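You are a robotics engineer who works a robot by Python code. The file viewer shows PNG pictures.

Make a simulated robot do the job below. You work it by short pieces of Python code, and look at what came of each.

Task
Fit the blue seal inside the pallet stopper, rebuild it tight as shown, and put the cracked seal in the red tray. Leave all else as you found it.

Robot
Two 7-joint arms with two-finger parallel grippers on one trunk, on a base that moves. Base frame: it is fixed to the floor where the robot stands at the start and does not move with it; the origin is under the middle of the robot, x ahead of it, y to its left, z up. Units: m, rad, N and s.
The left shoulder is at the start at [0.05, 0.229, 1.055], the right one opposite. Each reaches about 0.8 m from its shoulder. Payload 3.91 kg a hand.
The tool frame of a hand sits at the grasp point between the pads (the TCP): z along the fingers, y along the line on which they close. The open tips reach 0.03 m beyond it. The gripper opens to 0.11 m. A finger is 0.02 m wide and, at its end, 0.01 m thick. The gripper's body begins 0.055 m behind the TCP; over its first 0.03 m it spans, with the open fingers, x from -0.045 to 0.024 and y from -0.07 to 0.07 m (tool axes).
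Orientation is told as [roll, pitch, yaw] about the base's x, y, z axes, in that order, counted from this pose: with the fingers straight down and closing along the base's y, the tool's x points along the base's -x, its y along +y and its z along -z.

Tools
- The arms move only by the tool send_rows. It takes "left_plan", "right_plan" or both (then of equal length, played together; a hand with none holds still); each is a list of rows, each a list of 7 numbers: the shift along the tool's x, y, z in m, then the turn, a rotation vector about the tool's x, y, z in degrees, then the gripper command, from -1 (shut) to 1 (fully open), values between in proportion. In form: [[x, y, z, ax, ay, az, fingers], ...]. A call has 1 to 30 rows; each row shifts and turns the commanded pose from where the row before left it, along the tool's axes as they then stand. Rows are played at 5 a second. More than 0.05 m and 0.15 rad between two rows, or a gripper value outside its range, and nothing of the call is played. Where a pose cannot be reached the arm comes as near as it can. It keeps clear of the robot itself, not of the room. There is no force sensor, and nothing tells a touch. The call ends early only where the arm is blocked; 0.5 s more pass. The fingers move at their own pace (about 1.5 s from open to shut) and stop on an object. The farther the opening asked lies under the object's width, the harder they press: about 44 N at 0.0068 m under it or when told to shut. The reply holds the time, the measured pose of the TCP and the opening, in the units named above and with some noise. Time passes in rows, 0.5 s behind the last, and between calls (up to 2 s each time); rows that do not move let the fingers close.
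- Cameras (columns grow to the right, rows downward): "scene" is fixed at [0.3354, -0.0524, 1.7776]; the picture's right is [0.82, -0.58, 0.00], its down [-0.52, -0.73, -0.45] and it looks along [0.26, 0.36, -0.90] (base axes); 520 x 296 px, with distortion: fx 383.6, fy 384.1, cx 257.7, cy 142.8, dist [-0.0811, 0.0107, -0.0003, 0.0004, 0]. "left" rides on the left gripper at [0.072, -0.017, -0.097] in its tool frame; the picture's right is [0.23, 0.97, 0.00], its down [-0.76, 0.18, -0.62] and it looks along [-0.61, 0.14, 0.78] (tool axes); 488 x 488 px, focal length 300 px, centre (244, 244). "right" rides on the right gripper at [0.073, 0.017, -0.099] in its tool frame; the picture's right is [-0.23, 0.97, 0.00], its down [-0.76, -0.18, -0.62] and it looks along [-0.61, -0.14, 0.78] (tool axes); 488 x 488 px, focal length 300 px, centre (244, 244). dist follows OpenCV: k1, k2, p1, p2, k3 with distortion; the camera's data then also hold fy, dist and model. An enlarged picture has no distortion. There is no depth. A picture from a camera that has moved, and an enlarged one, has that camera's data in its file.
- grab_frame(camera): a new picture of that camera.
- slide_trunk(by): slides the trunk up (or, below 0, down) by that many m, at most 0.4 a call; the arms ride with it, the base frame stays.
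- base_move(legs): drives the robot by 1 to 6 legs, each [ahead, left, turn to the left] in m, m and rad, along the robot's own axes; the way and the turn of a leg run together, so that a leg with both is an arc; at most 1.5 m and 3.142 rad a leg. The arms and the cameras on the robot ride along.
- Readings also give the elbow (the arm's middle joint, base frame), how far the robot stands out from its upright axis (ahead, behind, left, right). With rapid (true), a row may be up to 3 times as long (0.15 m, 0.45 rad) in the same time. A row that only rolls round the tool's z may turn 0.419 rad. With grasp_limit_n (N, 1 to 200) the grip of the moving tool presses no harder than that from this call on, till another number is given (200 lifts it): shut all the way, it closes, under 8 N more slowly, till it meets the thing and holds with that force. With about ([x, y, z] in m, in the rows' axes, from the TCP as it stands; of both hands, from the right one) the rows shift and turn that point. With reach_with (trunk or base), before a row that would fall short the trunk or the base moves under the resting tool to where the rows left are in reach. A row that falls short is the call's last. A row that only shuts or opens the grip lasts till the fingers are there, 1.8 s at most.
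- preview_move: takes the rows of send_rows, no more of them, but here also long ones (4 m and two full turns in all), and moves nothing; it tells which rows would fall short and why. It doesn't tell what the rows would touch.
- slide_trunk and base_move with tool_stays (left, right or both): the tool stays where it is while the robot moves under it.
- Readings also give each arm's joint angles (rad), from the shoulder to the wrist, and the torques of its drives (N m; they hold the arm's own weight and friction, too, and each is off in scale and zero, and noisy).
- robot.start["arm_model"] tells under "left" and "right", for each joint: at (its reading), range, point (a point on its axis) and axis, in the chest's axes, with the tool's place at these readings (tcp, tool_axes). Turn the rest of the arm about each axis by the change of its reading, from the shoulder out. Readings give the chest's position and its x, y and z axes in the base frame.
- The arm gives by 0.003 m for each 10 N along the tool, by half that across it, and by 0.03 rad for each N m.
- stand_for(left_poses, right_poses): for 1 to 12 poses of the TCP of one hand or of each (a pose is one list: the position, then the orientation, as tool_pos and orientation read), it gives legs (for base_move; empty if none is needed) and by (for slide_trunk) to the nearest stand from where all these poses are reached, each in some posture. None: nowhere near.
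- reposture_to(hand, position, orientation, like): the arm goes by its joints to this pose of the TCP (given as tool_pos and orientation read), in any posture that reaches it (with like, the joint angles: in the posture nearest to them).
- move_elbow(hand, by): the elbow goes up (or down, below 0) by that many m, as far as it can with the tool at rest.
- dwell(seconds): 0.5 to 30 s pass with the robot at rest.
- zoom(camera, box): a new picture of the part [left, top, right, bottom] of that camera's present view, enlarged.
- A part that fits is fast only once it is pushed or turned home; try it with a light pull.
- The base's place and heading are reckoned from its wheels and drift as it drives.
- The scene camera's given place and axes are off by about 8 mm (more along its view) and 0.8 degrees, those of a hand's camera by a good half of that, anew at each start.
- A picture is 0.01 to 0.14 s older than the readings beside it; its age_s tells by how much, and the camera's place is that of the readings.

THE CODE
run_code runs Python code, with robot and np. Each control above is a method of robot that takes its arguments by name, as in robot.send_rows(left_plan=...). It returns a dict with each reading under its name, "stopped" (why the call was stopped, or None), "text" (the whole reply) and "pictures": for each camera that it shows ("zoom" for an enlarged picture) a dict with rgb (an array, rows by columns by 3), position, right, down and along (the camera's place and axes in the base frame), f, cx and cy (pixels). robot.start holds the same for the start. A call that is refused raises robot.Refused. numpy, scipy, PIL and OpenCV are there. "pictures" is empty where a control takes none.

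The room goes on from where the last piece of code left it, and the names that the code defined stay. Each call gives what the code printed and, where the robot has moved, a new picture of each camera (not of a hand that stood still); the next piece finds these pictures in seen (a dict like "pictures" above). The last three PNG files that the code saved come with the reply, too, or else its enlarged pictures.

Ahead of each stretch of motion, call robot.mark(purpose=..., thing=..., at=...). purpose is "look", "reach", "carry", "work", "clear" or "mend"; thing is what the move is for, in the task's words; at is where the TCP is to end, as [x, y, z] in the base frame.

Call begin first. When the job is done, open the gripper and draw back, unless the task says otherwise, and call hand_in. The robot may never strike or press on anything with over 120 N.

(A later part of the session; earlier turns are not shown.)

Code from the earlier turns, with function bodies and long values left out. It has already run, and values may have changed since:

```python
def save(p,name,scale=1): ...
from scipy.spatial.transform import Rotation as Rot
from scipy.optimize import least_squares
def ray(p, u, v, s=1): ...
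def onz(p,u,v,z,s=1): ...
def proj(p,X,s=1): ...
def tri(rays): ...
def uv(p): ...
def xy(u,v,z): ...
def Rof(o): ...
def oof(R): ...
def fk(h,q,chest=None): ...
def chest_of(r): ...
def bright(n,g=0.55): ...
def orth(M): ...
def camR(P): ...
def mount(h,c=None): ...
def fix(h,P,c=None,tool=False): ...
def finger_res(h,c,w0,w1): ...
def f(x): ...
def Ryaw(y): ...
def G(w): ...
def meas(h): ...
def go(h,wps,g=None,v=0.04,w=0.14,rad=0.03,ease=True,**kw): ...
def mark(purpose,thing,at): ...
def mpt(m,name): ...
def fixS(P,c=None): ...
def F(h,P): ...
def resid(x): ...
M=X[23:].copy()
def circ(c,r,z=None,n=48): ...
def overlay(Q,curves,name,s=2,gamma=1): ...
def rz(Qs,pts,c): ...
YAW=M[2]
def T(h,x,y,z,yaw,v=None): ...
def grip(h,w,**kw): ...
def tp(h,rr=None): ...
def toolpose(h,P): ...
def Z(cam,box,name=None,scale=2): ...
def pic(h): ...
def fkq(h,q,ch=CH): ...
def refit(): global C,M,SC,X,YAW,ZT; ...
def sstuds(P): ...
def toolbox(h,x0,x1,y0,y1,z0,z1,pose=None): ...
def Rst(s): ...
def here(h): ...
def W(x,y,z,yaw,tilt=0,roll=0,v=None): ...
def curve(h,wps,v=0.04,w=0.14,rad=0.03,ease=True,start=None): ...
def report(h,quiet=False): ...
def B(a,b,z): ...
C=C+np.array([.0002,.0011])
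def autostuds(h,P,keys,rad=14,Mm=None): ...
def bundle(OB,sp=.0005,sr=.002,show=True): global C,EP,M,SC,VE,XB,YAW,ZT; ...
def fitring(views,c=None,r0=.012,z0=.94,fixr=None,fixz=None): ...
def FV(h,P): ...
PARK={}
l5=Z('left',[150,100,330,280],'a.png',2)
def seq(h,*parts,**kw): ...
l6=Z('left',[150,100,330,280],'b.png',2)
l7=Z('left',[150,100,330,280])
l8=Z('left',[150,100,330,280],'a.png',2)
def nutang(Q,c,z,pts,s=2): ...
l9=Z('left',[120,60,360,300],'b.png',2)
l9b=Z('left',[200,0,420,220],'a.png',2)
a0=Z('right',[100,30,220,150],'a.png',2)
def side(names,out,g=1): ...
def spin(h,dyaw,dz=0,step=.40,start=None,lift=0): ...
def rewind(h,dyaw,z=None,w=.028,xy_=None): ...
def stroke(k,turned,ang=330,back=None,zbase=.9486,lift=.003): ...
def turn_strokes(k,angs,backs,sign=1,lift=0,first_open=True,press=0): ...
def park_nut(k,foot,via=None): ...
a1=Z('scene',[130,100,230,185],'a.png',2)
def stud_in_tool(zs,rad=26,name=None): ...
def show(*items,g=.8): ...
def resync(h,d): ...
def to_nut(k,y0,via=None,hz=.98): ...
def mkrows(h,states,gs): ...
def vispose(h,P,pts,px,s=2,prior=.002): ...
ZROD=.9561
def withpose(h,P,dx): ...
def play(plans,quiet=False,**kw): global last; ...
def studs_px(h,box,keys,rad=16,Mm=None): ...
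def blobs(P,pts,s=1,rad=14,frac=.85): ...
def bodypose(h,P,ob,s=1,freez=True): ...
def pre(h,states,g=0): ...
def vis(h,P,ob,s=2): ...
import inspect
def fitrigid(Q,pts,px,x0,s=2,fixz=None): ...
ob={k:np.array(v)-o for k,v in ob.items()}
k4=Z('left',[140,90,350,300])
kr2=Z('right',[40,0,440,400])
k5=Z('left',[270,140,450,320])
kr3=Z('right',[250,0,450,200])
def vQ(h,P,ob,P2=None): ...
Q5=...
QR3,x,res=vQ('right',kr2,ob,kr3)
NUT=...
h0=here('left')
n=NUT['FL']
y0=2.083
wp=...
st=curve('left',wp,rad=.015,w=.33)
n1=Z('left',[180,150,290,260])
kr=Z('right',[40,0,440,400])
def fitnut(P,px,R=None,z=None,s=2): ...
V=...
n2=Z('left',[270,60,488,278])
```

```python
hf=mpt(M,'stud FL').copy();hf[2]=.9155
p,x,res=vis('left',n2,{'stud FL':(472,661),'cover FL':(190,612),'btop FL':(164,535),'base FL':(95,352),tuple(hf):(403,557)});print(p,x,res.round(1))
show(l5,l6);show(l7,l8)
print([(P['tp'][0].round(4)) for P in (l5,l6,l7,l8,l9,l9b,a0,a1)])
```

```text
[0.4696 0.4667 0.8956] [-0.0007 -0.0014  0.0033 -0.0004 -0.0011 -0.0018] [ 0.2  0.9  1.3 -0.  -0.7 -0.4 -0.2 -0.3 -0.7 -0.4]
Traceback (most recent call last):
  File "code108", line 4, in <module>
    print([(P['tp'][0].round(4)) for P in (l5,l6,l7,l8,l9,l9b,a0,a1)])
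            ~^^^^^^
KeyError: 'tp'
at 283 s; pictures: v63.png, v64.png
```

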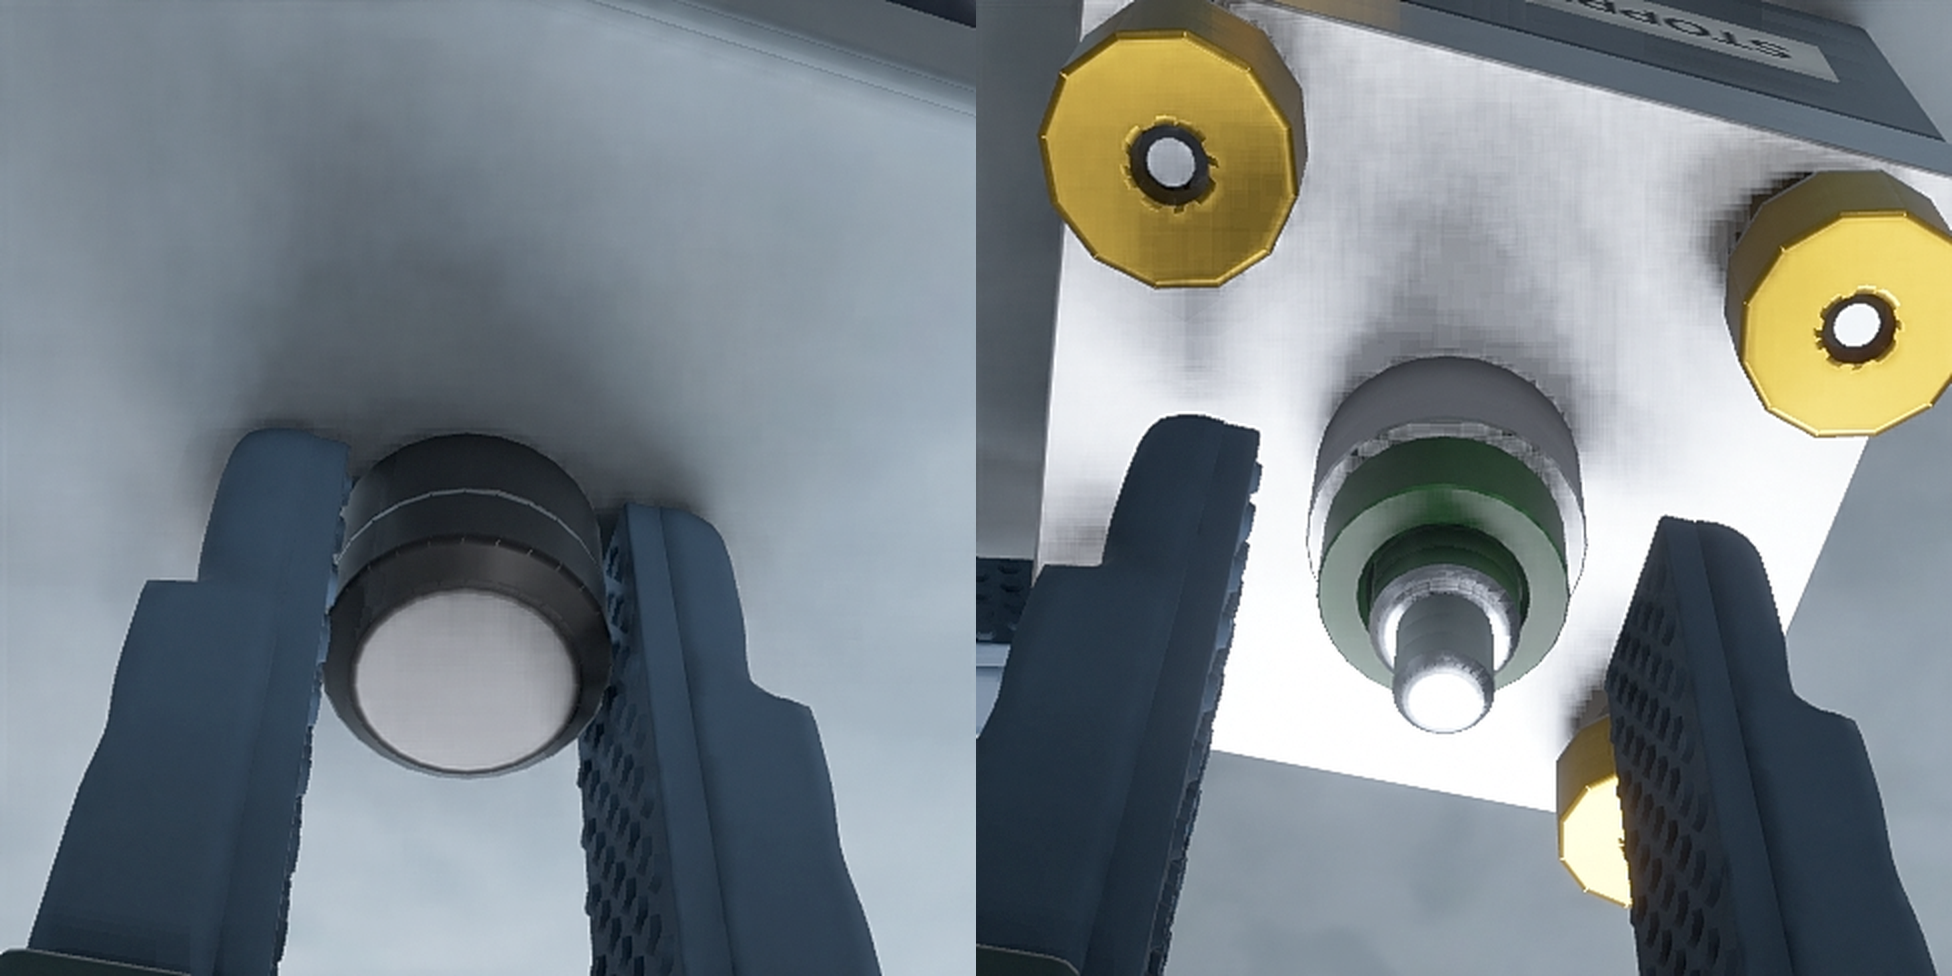

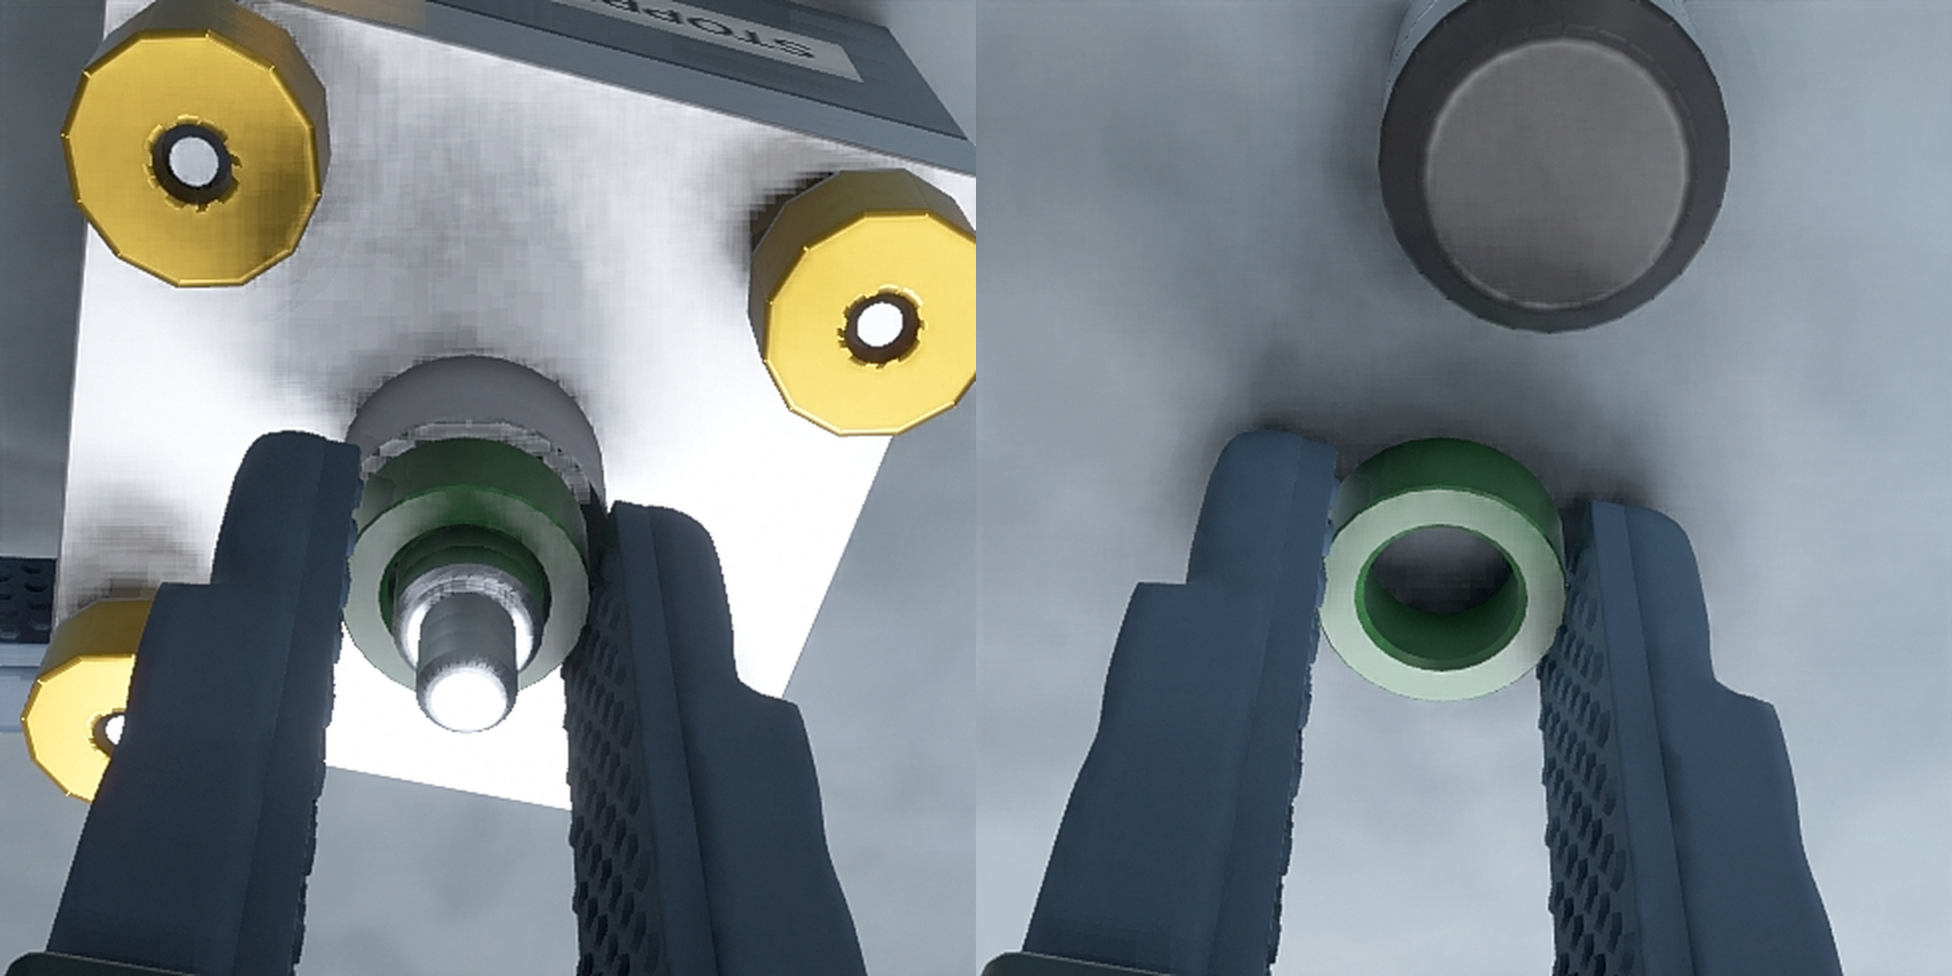

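```python
h0=here('left');d=Rst(h0)@np.array([-.0016,-.0009,0]);s1=h0+np.r_[d[:2],-.0008,0,0,0]
seq('left',([s1],G(.030)),([s1],-1))
n1=Z('left',[180,150,290,260])
sd=mpt(M,'stud FL');y0=s1[3]
wp=[W(*s1[:2],.955,y0,v=.025),W(*(s1[:2]*.6+sd[:2]*.4),.974,y0,v=.025),W(*sd[:2],.973,y0,v=.02),W(*sd[:2],.9685,y0,v=.008)]
st=curve('left',wp,rad=.012);print(np.array(st)[:,:3].round(4))
mark('carry','nut',[*sd[:2],.953]);play({'left':(st,-1)})
n2=Z('left',[140,90,350,300]);kr=Z('right',[210,0,330,120]);show(n1,n2);show(kr,Z('left',[0,0,488,488]))
```

```text
left t=284.2 p=[0.4696 0.4701 0.8924] yaw=2.083 err_mm=[ 0.2 -1.1 -1.3] mrad=[-0.9 -0.5 -1. ] open=0.0202 q7=2.47 tq=[12.0, 7.02, 3.88, -1.39, 0.05, 0.02, 0.05]
[[0.4694 0.4711 0.9058]
 [0.4694 0.4711 0.9299]
 [0.4692 0.4689 0.9537]
 [0.4677 0.4518 0.9699]
 [0.4659 0.4321 0.9736]
 [0.4643 0.4133 0.9726]
 [0.4642 0.4126 0.9685]]
left t=286.1 p=[0.4654 0.4115 0.9689] yaw=2.083 err_mm=[ 1.2 -1.   0.4] mrad=[-1.6 -1.8 -2.1] open=0.0202 q7=2.592 tq=[11.53, 7.32, 3.85, -2.04, -0.08, 0.06, 0.01]
at 286 s; pictures: scene, left, v65.png, v66.png
```

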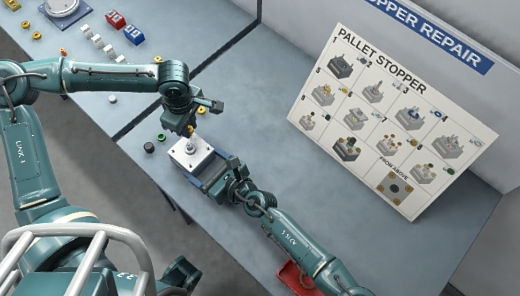

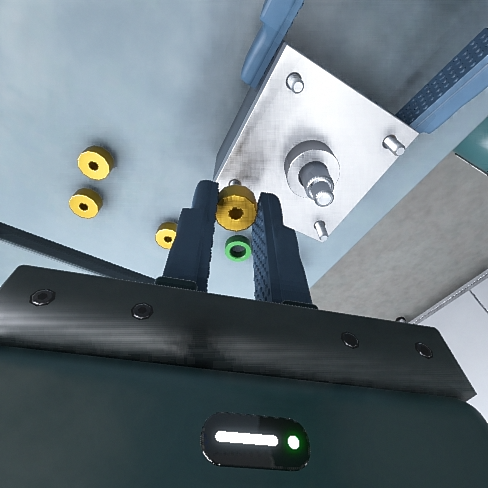

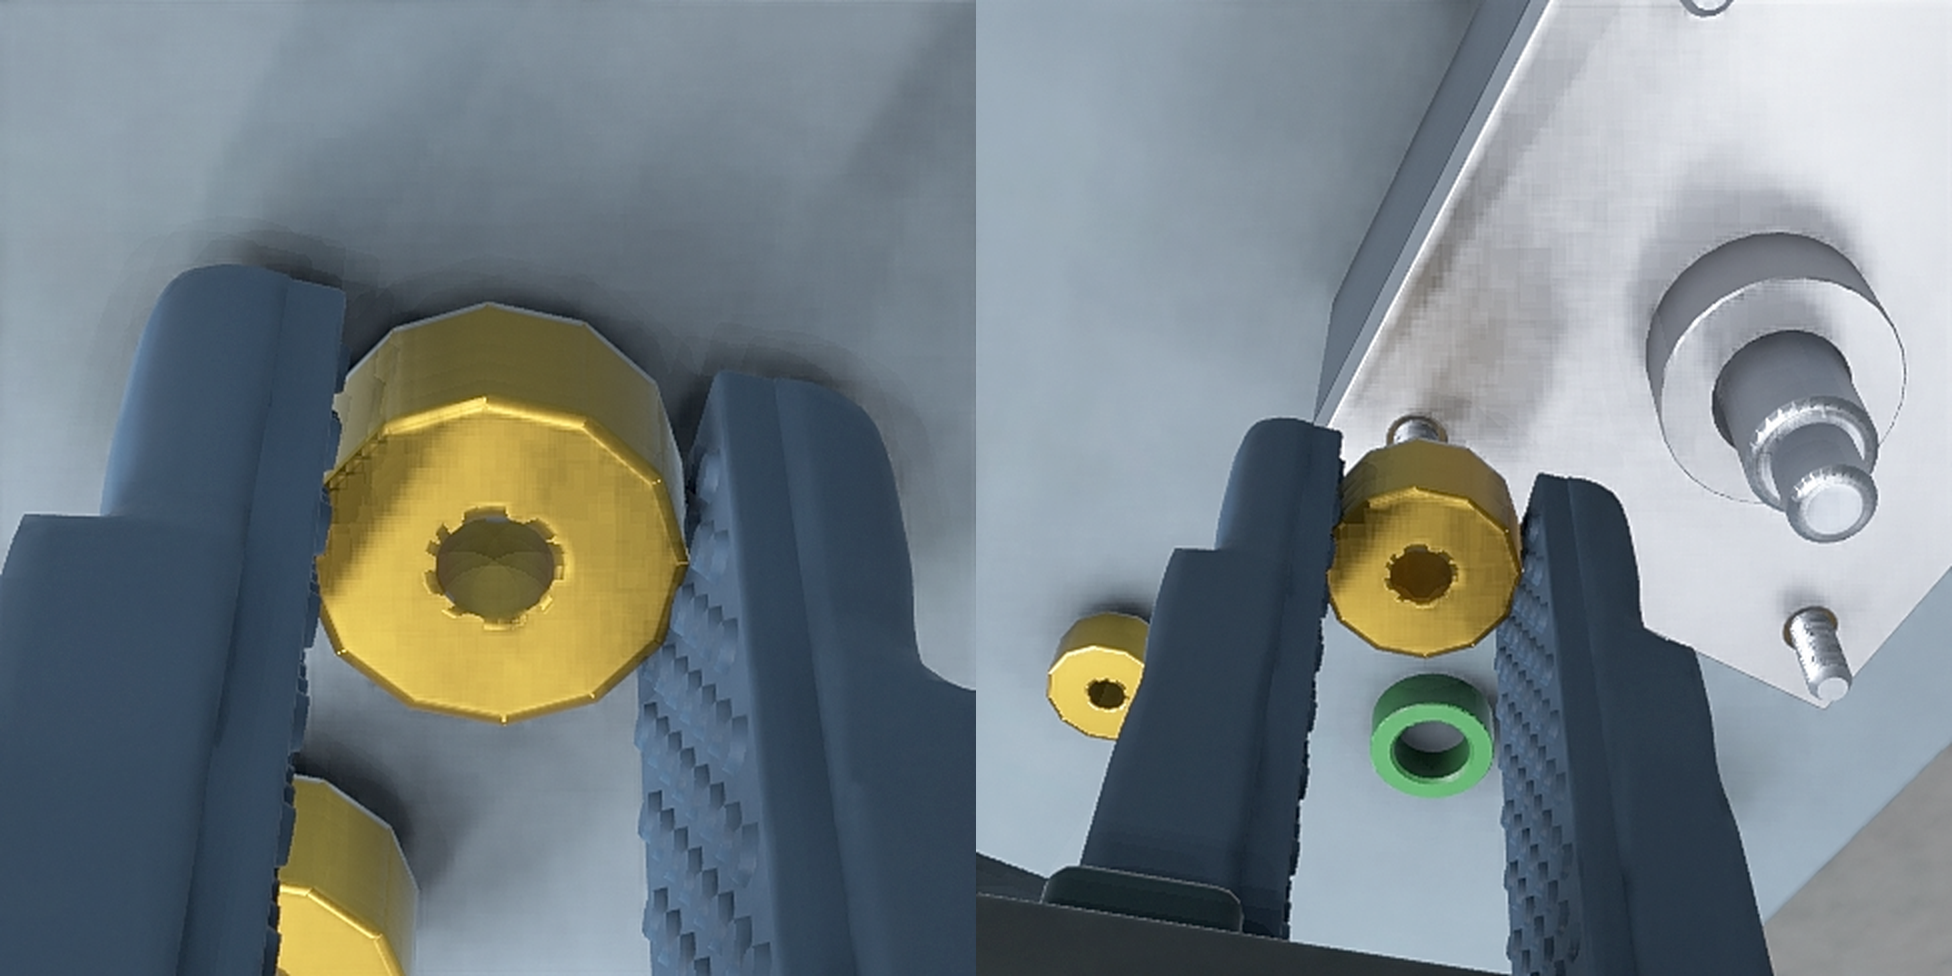

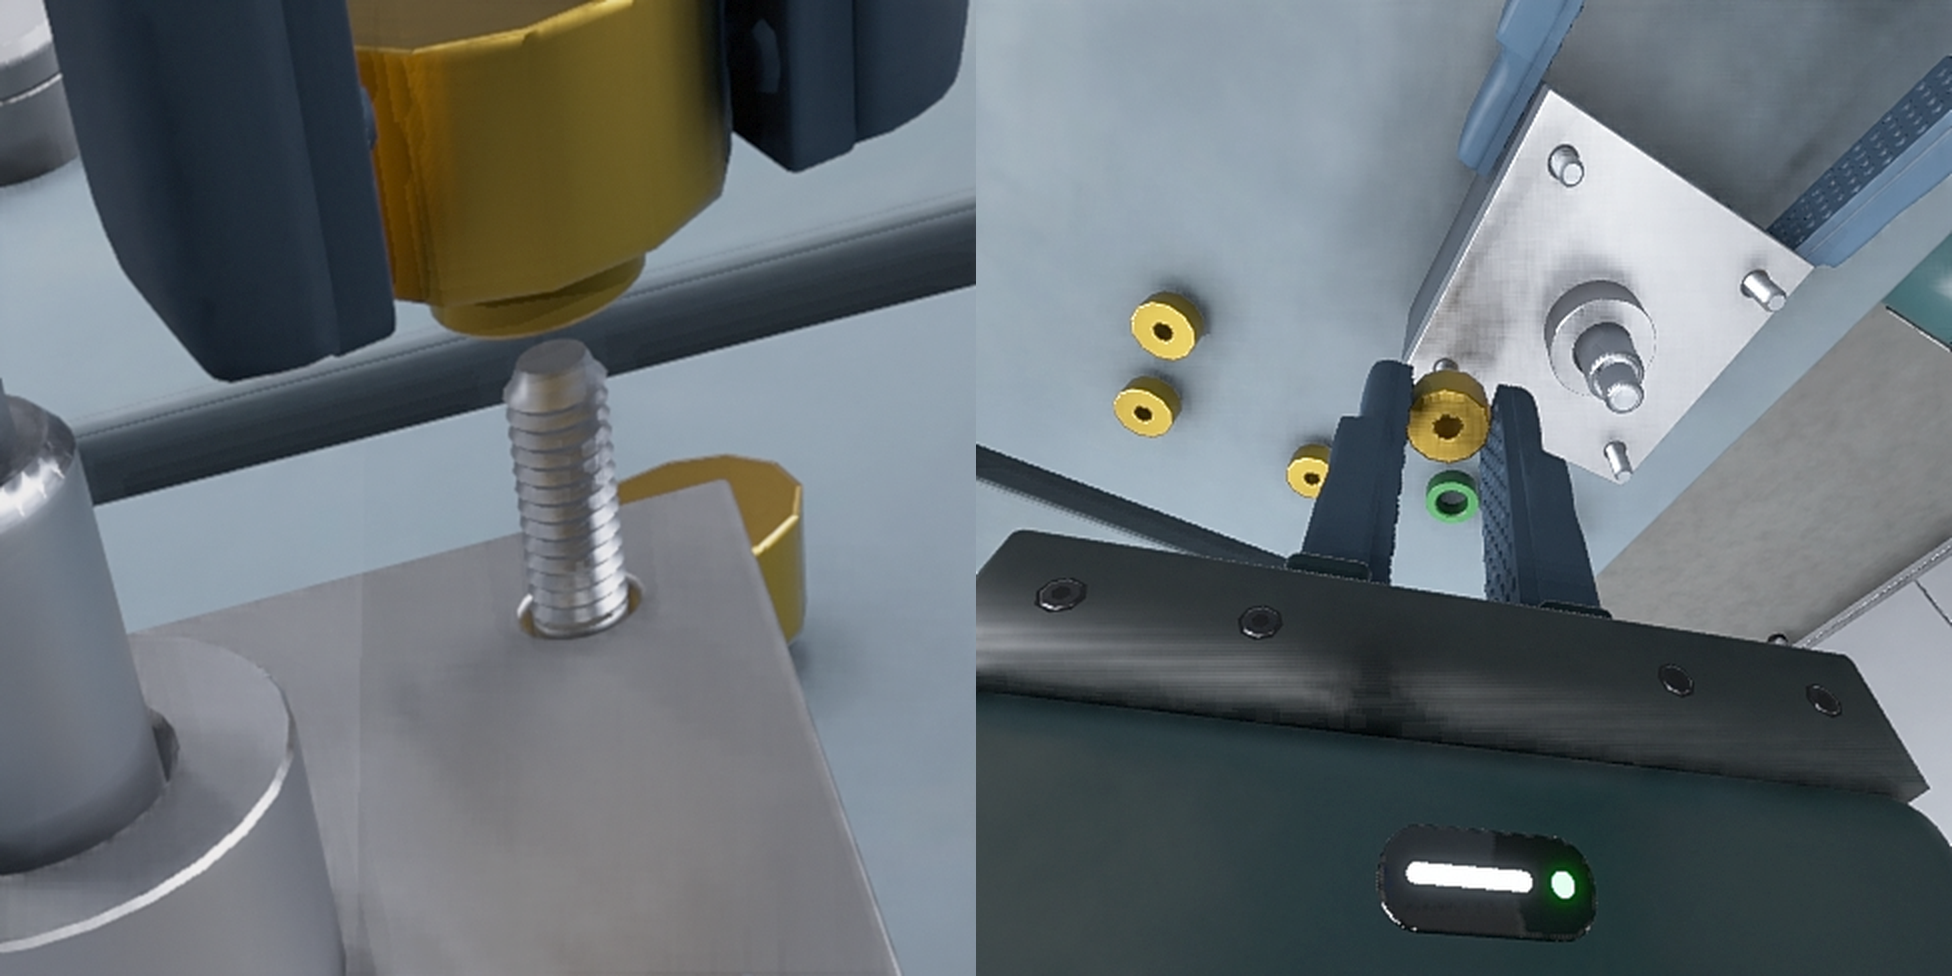

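```python
V=[(487,398),(582,417),(659,481),(686,563),(665,640),(595,698),(504,721),(413,703),(341,652),(389,427)]
for R in (.0106,.01068): print(fitnut(n1,V,R=R))
# nut radius from the earlier picture of the tight nuts
l6['tp']=l6.get('tp',(np.array([C[0],C[1],.9633]),Rst(np.array([0,0,0,YAW,0,0]))))
Q6,x,res=vQ('left',l6,{'stud NR':(193,162),'stud NL':(880,324),(C[0],C[1],ZROD):(467,700),'base NL':(888,28)});print(x,res.round(1))
g=np.array([onz(Q6,*p,.9309,2) for p in [(214,34),(273,68),(315,126),(319,193),(294,252),(244,286),(178,286),(119,260),(79,203),(66,136),(87,73),(141,33)]]);print('R',np.linalg.norm(g-g.mean(0),axis=1).mean())
nf=Z('left',[200,30,430,260]);show(nf)
```

```text
{'xyz_mm': array([-2.64,  2.66, 23.97]), 'ang': np.float64(0.2), 'R': np.float64(10.6), 'rms': 19.3}
{'xyz_mm': array([-3.26,  2.8 , 24.95]), 'ang': np.float64(0.2), 'R': np.float64(10.68), 'rms': 19.3}
[-0.0005  0.0002  0.0004 -0.0007 -0.0005 -0.0009] [ 0.7 -0.6 -0.5 -0.7  0.1  1.3 -0.4  0.1]
R 0.010681347658118533
at 286 s; pictures: v67.png
```

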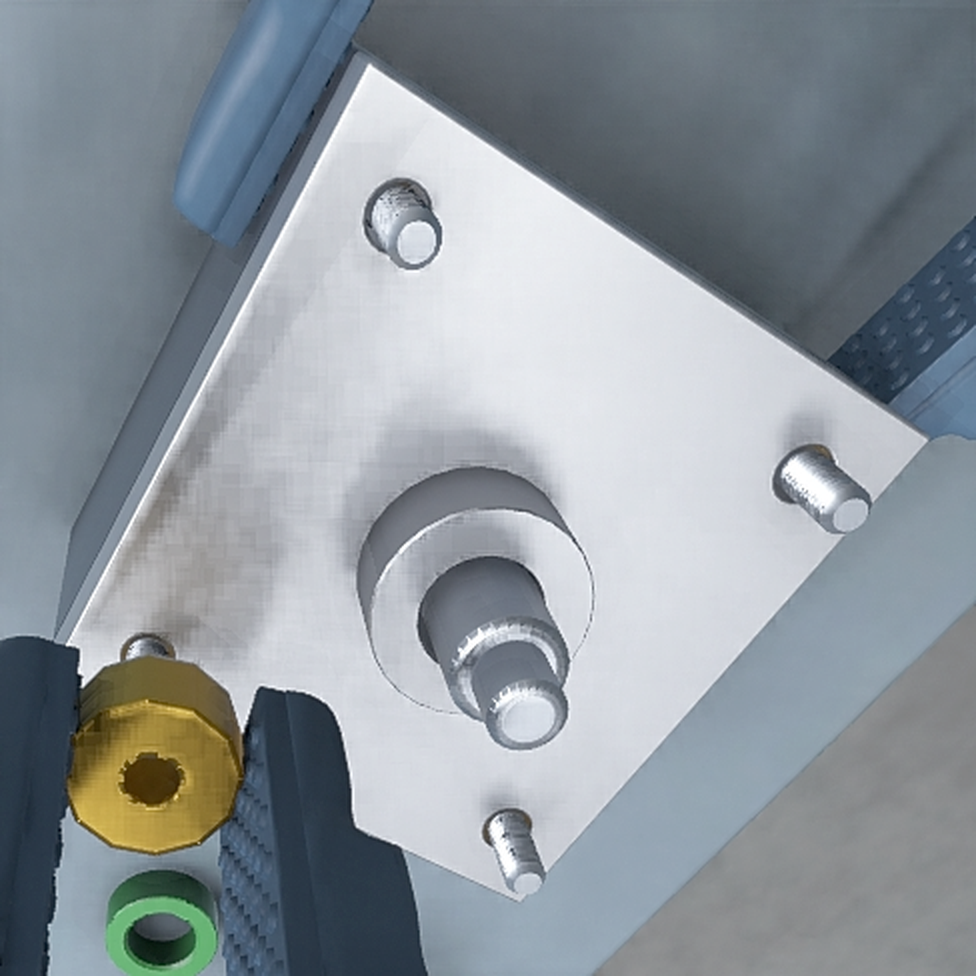

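```python
RN=.01068
def fitnut(P,px,R=RN,z=None,s=2):
    Qt=fix('left',P,tool=True);px=np.array(px,float)
    g=np.array([ (lambda o,d:o+d*(.020-o[2])/d[2])(*ray(Qt,*p,s)) for p in px])
    A=np.c_[2*g[:,:2],np.ones(len(g))];c=np.linalg.lstsq(A,(g[:,:2]**2).sum(1),rcond=None)[0]
    an=np.arctan2(g[:,1]-c[1],g[:,0]-c[0]);ph=np.angle(np.exp(12j*an).mean())/12;k=np.round((an-ph)/(np.pi/6))
    def f(x):
        a=x[3]+k*np.pi/6
        return (proj(Qt,np.c_[x[0]+R*np.cos(a),x[1]+R*np.sin(a),np.full(len(a),x[2])],s)-px).ravel()
    r=least_squares(f,[c[0],c[1],.02,ph],x_scale=.001);x=r.x.copy()
    print('nut in hand mm',(x[:3]*1e3).round(2),'ang',round(np.degrees(x[3]),1),'rms',round(float(np.sqrt((r.fun**2).mean())),1));return x
nh=fitnut(n1,V)
def hole(k): h_=mpt(M,'stud '+k).copy();h_[2]=.9155;return tuple(h_)
def offs(P,ob,k,nh):
    p,x,res=vis('left',P,ob);R_=Rot.from_rotvec(x[3:]).as_matrix()@P['tp'][1]
    c=p+R_@(nh[:3]+[0,0,.015]);print('pose corr',(x*1e3).round(1),'res',res.round(1));print('tcp',p.round(4),'cmd',here('left')[:3].round(4),'foot',c.round(4),'stud-foot mm',((mpt(M,'stud '+k)-c)*1e3).round(2));return mpt(M,'stud '+k)-c
d=offs(nf,{'stud FR':(416,243),'stud NR':(851,515),'stud NL':(527,882),'cover FR':(369,64),'cover NR':(929,439),'base FL':(73,528),hole('FL'):(148,656)},'FL',nh)
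# overlay in the right camera
QR,x,res=vQ('right',kr2,ob,kr)
c=mpt(M,'stud FL')-d
overlay(QR,[circ(c,.006),circ(c+[0,0,.003],.0105),[mpt(M,'stud FL')],circ(c+[0,0,.015],.0105)],'o1.png')
```

```text
nut in hand mm [-0.57  0.14 20.67] ang 14.8 rms 1.5
pose corr [-1.  -0.8  0.4  2.6  0.2  0.4] res [ 0.3 -0.1 -0.8  0.2 -0.1  0.5  1.1 -0.5 -0.3 -1.  -0.5  2.1  0.1 -0.4]
tcp [0.4644 0.4107 0.9693] cmd [0.4642 0.4126 0.9685] foot [0.464  0.4112 0.9337] stud-foot mm [ 0.21  1.38 -3.94]
at 286 s; pictures: o1.png
```

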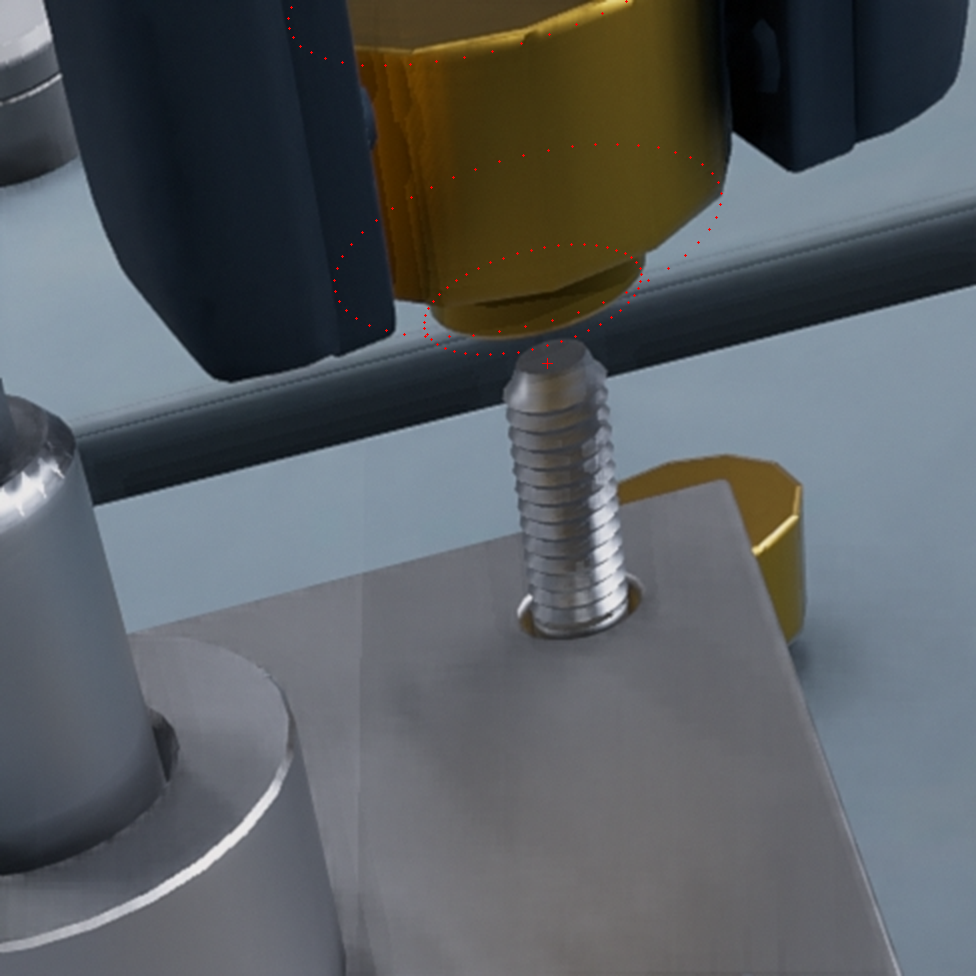

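```python
h0=here('left');t=h0[:2]+[.0001,.0012]
go('left',[W(*t,.9665,h0[3],v=.002),W(*t,.9585,h0[3],v=.003)],rad=.0005)
n2=Z('left',[180,150,290,260]);kr=Z('right',[210,0,330,120]);show(n2,kr)
```

```text
left t=287.3 p=[0.4654 0.4137 0.9592] yaw=2.083 err_mm=[ 1.1 -0.1  0.7] mrad=[-2.4 -1.5 -1.8] open=0.0202 q7=2.592 tq=[11.56, 6.12, 3.77, -1.72, -0.23, -0.09, 0.05]
at 287 s; pictures: scene, left, v68.png
```

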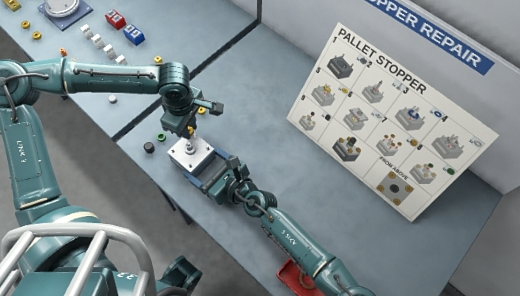

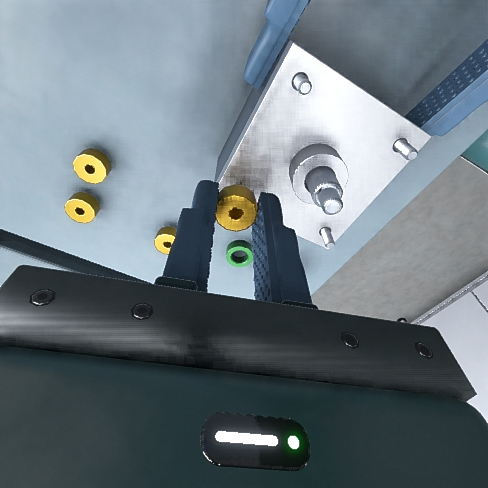

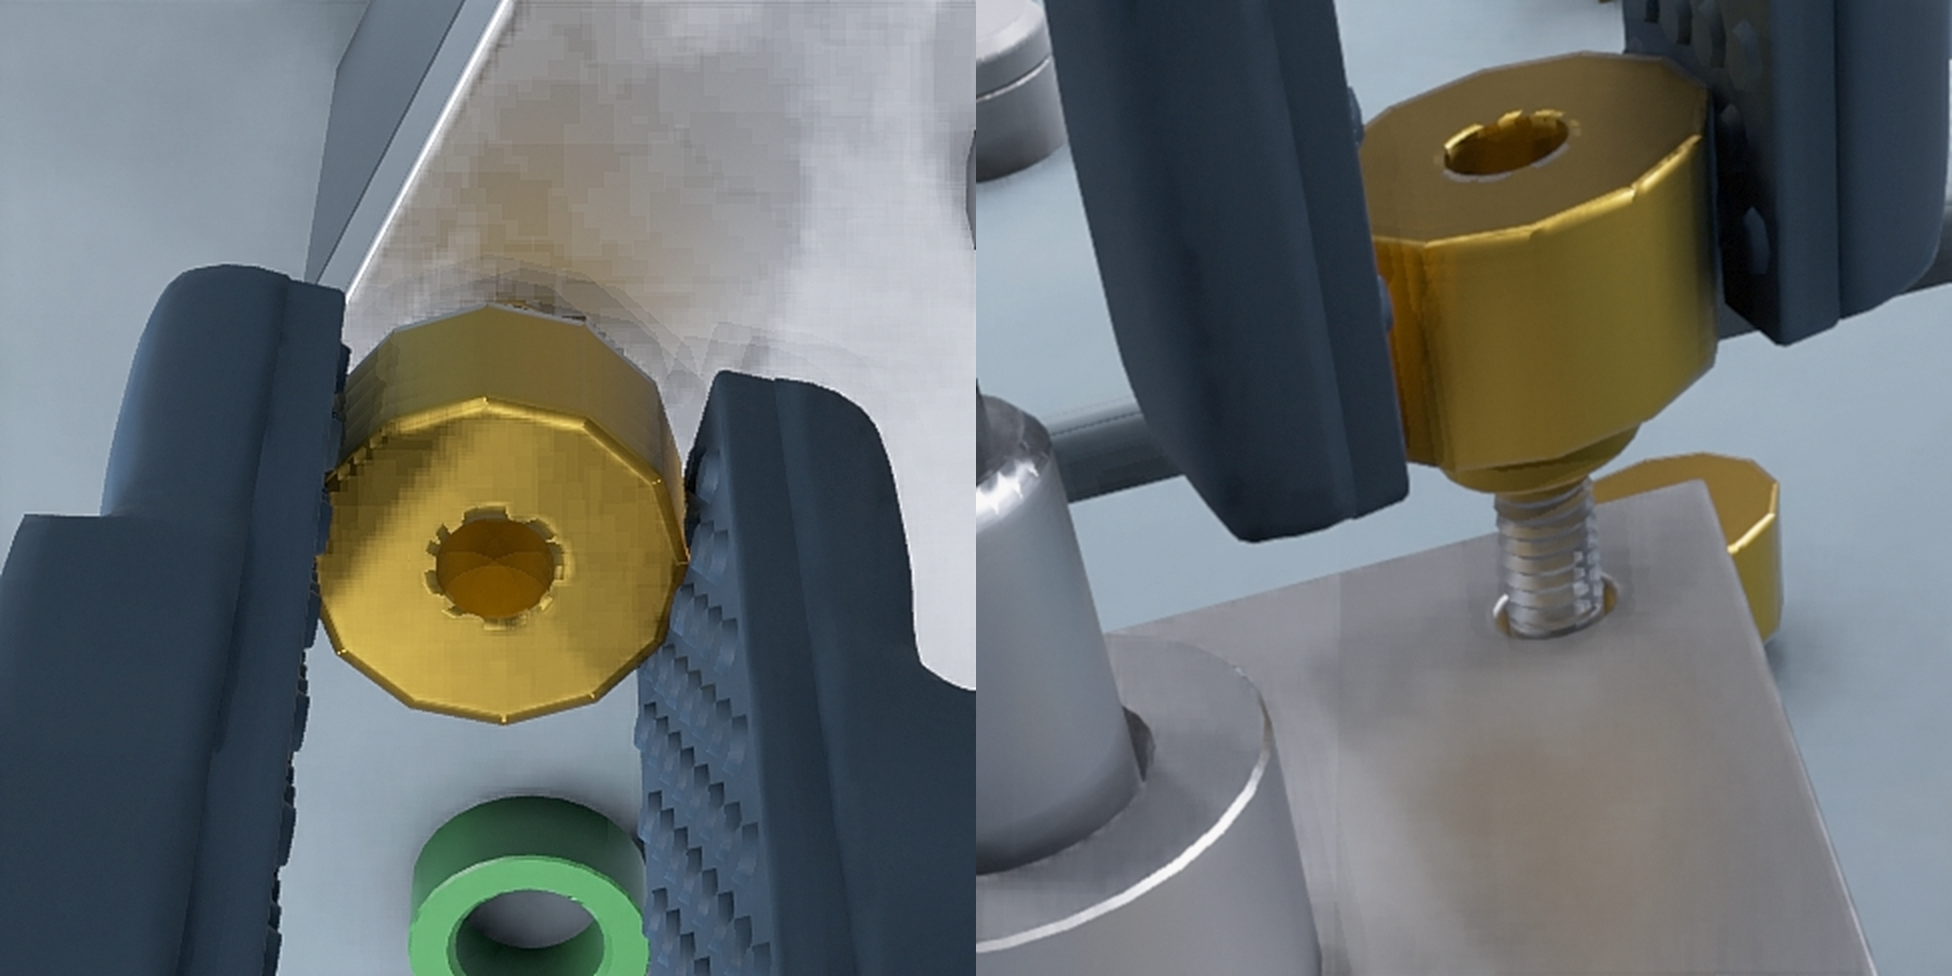

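```python
h0=here('left')
go('left',[W(*h0[:2],.9530,h0[3],v=.003)])
ka=Z('right',[210,0,330,120])
def first_stroke(nh,deg=300,dz=-.0008):
    s0=here('left');st=spin('left',-np.radians(deg),dz,step=.44);c=s0[:3]+Rst(s0)@np.r_[nh[0],nh[1],0];N=len(st)
    for i,s in enumerate(st): s[:2]=(c-Rst(s)@np.r_[nh[0],nh[1],0]*(1-(i+1)/N))[:2]
    return st
st=first_stroke(nh);print(robot.preview_move(left_plan=mkrows('left',st,-1))['text'])
mark('work','nut',st[-1]);play({'left':(st,-1)},rapid=True)
n2=Z('left',[180,150,290,260]);kb=Z('right',[210,0,330,120]);show(ka,kb);show(n2)
```

```text
left t=288.0 p=[0.4654 0.4132 0.9543] yaw=2.083 err_mm=[ 1.  -0.5  1.3] mrad=[-1.  -2.7 -2.4] open=0.0202 q7=2.597 tq=[10.1, 7.05, 3.19, -1.59, -0.02, 0.12, -0.01]
every row is in reach
left t=291.2 p=[0.4653 0.4139 0.9537] yaw=-3.153 err_mm=[ 1.4 -0.3  1.5] mrad=[-2.3  2.  -9.6] open=0.0202 q7=-2.594 tq=[10.42, 3.8, 3.12, -1.61, -0.65, -0.56, -0.05]
at 291 s; pictures: scene, left, v69.png, v70.png
```

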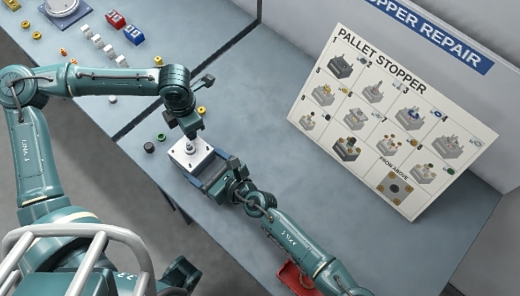

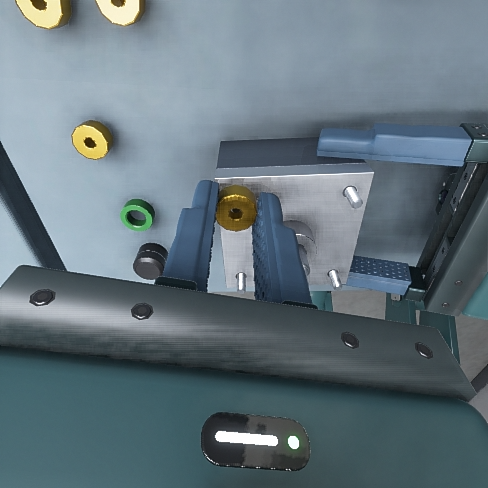

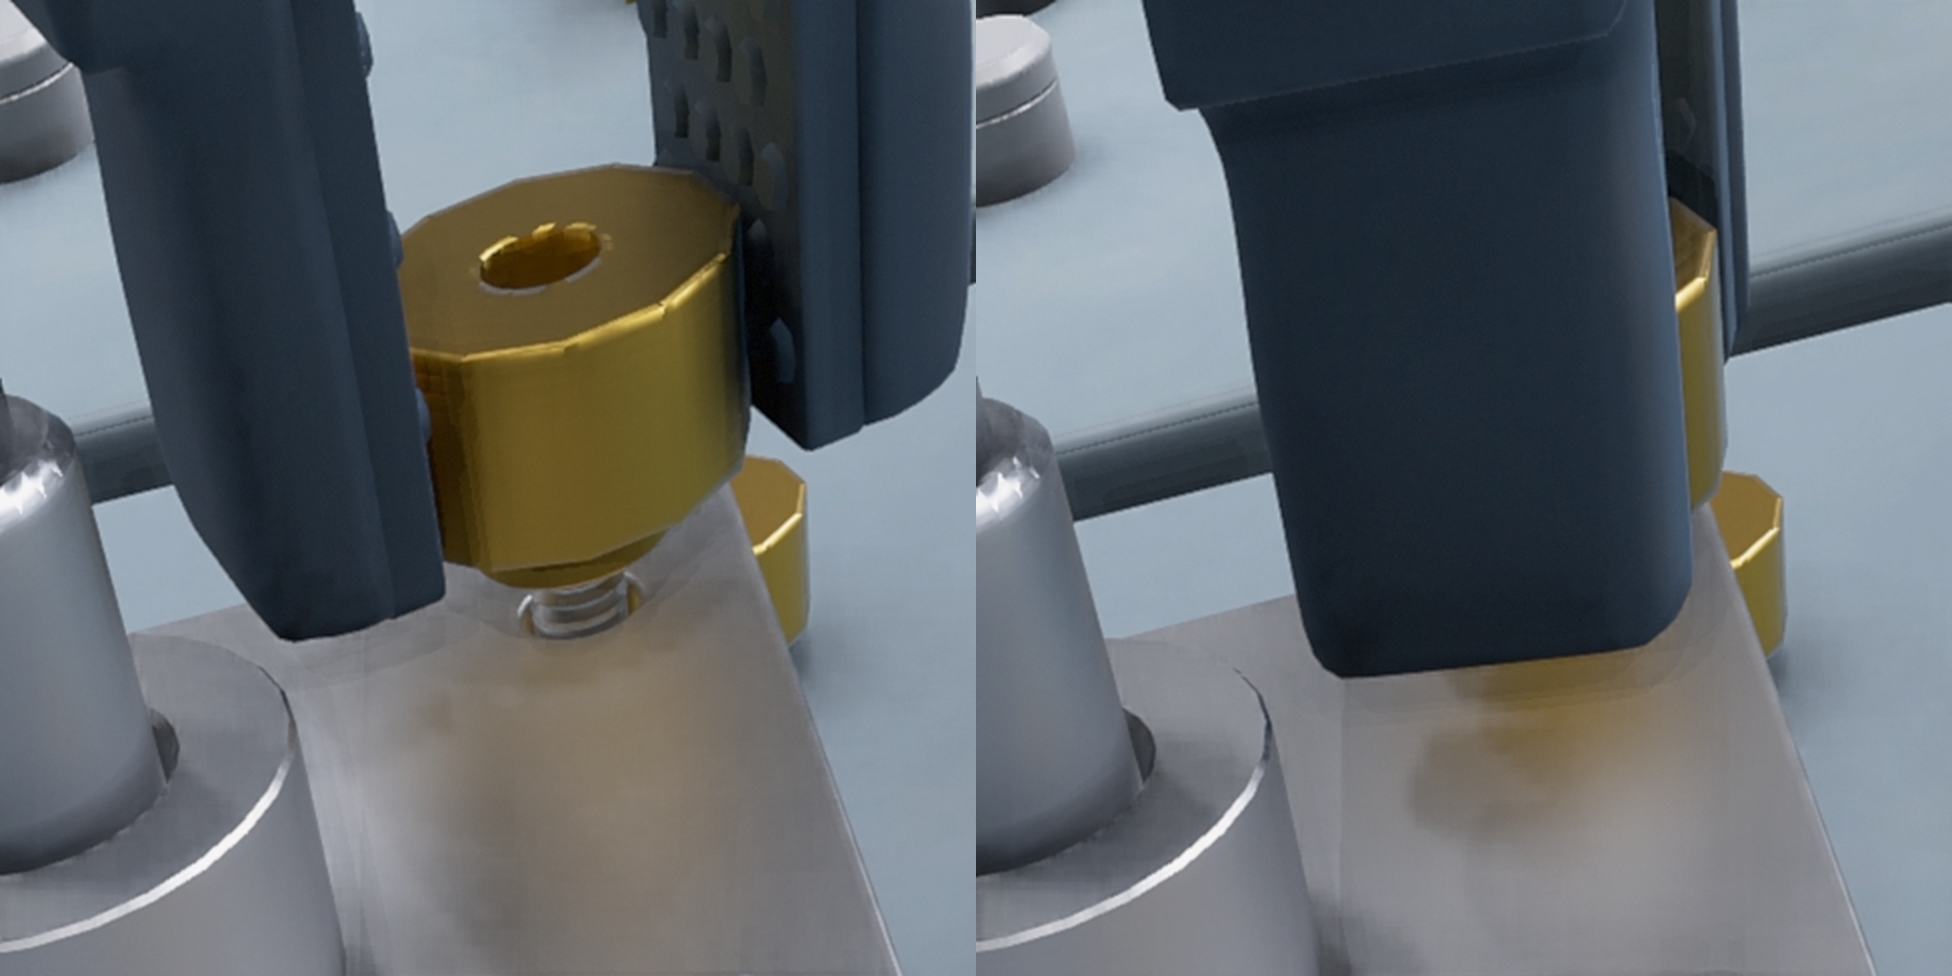

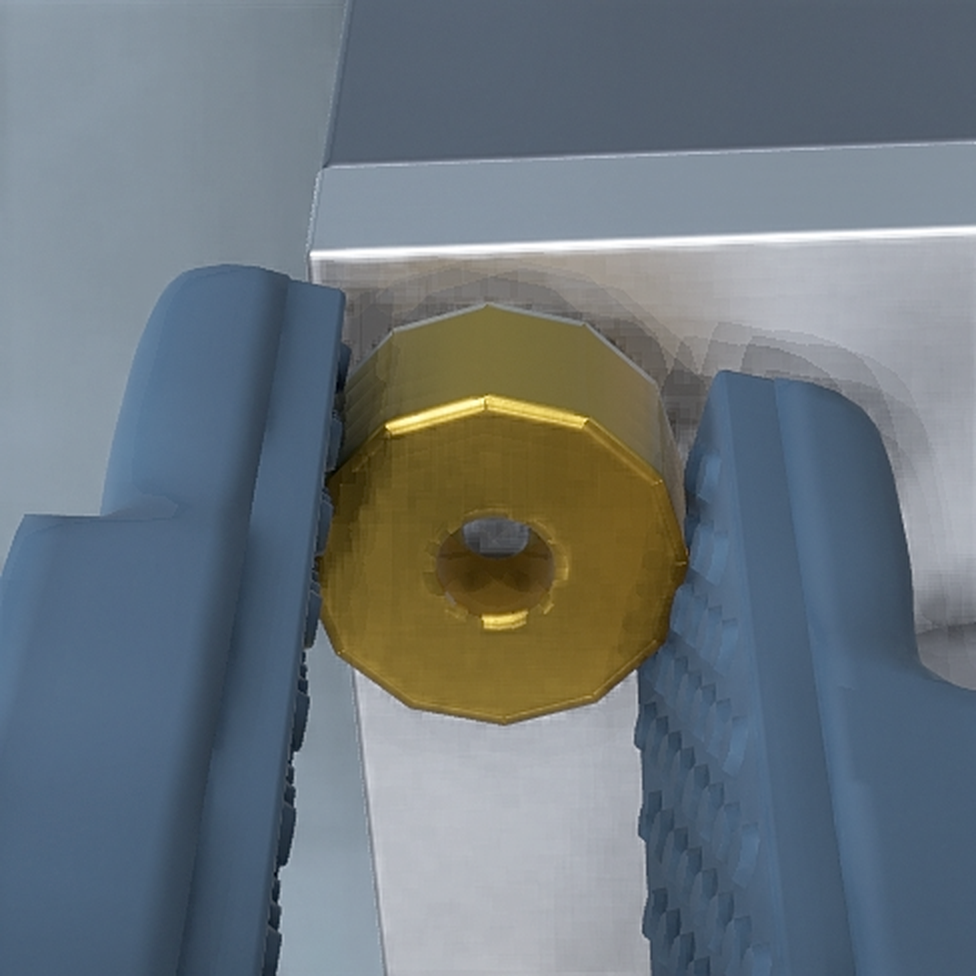

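```python
def depth(P,hole_px,stud_px,ztop=.020):
    Qt=fix('left',P,tool=True);o,d=ray(Qt,*hole_px,2);c=o+d*(ztop-o[2])/d[2]
    f=lambda x:(proj(Qt,[c+[0,0,x[0]]],2)[0]-stud_px)
    return round(float(least_squares(f,[.002],x_scale=.001).x[0]*1e3),2)
print(depth(n2,(496,567),(496,531)), 'tight ref',depth(l6,(195,164),(194,162),.0324),depth(l6,(882,327),(880,324),.0324))
turn_strokes('FL',[300]*3,[300]*3,sign=-1)
n3=Z('left',[180,150,290,260]);show(n2,n3)
```

```text
3.76 tight ref 0.33 0.71
FL 0 t 297.8 open 0.0202 z 0.9511 err [ 0.9 -0.3 -0.2 -2.5  2.1 -1.7] tq [10.7   4.25  3.17 -1.77 -1.1  -0.54  0.  ] q7 -2.585
FL 1 t 304.4 open 0.0202 z 0.9506 err [ 0.2 -0.2  0.1 -1.4  4.4 -7. ] tq [12.09  4.87  4.27 -2.25 -0.68  0.44 -0.01] q7 -2.587
FL 2 t 311.1 open 0.0202 z 0.9498 err [ 0.6 -0.4  0.1 -0.1  6.7 -7.7] tq [12.61  4.1   4.77 -2.5  -0.91 -0.04 -0.03] q7 -2.588
at 311 s; pictures: scene, left, v71.png
```

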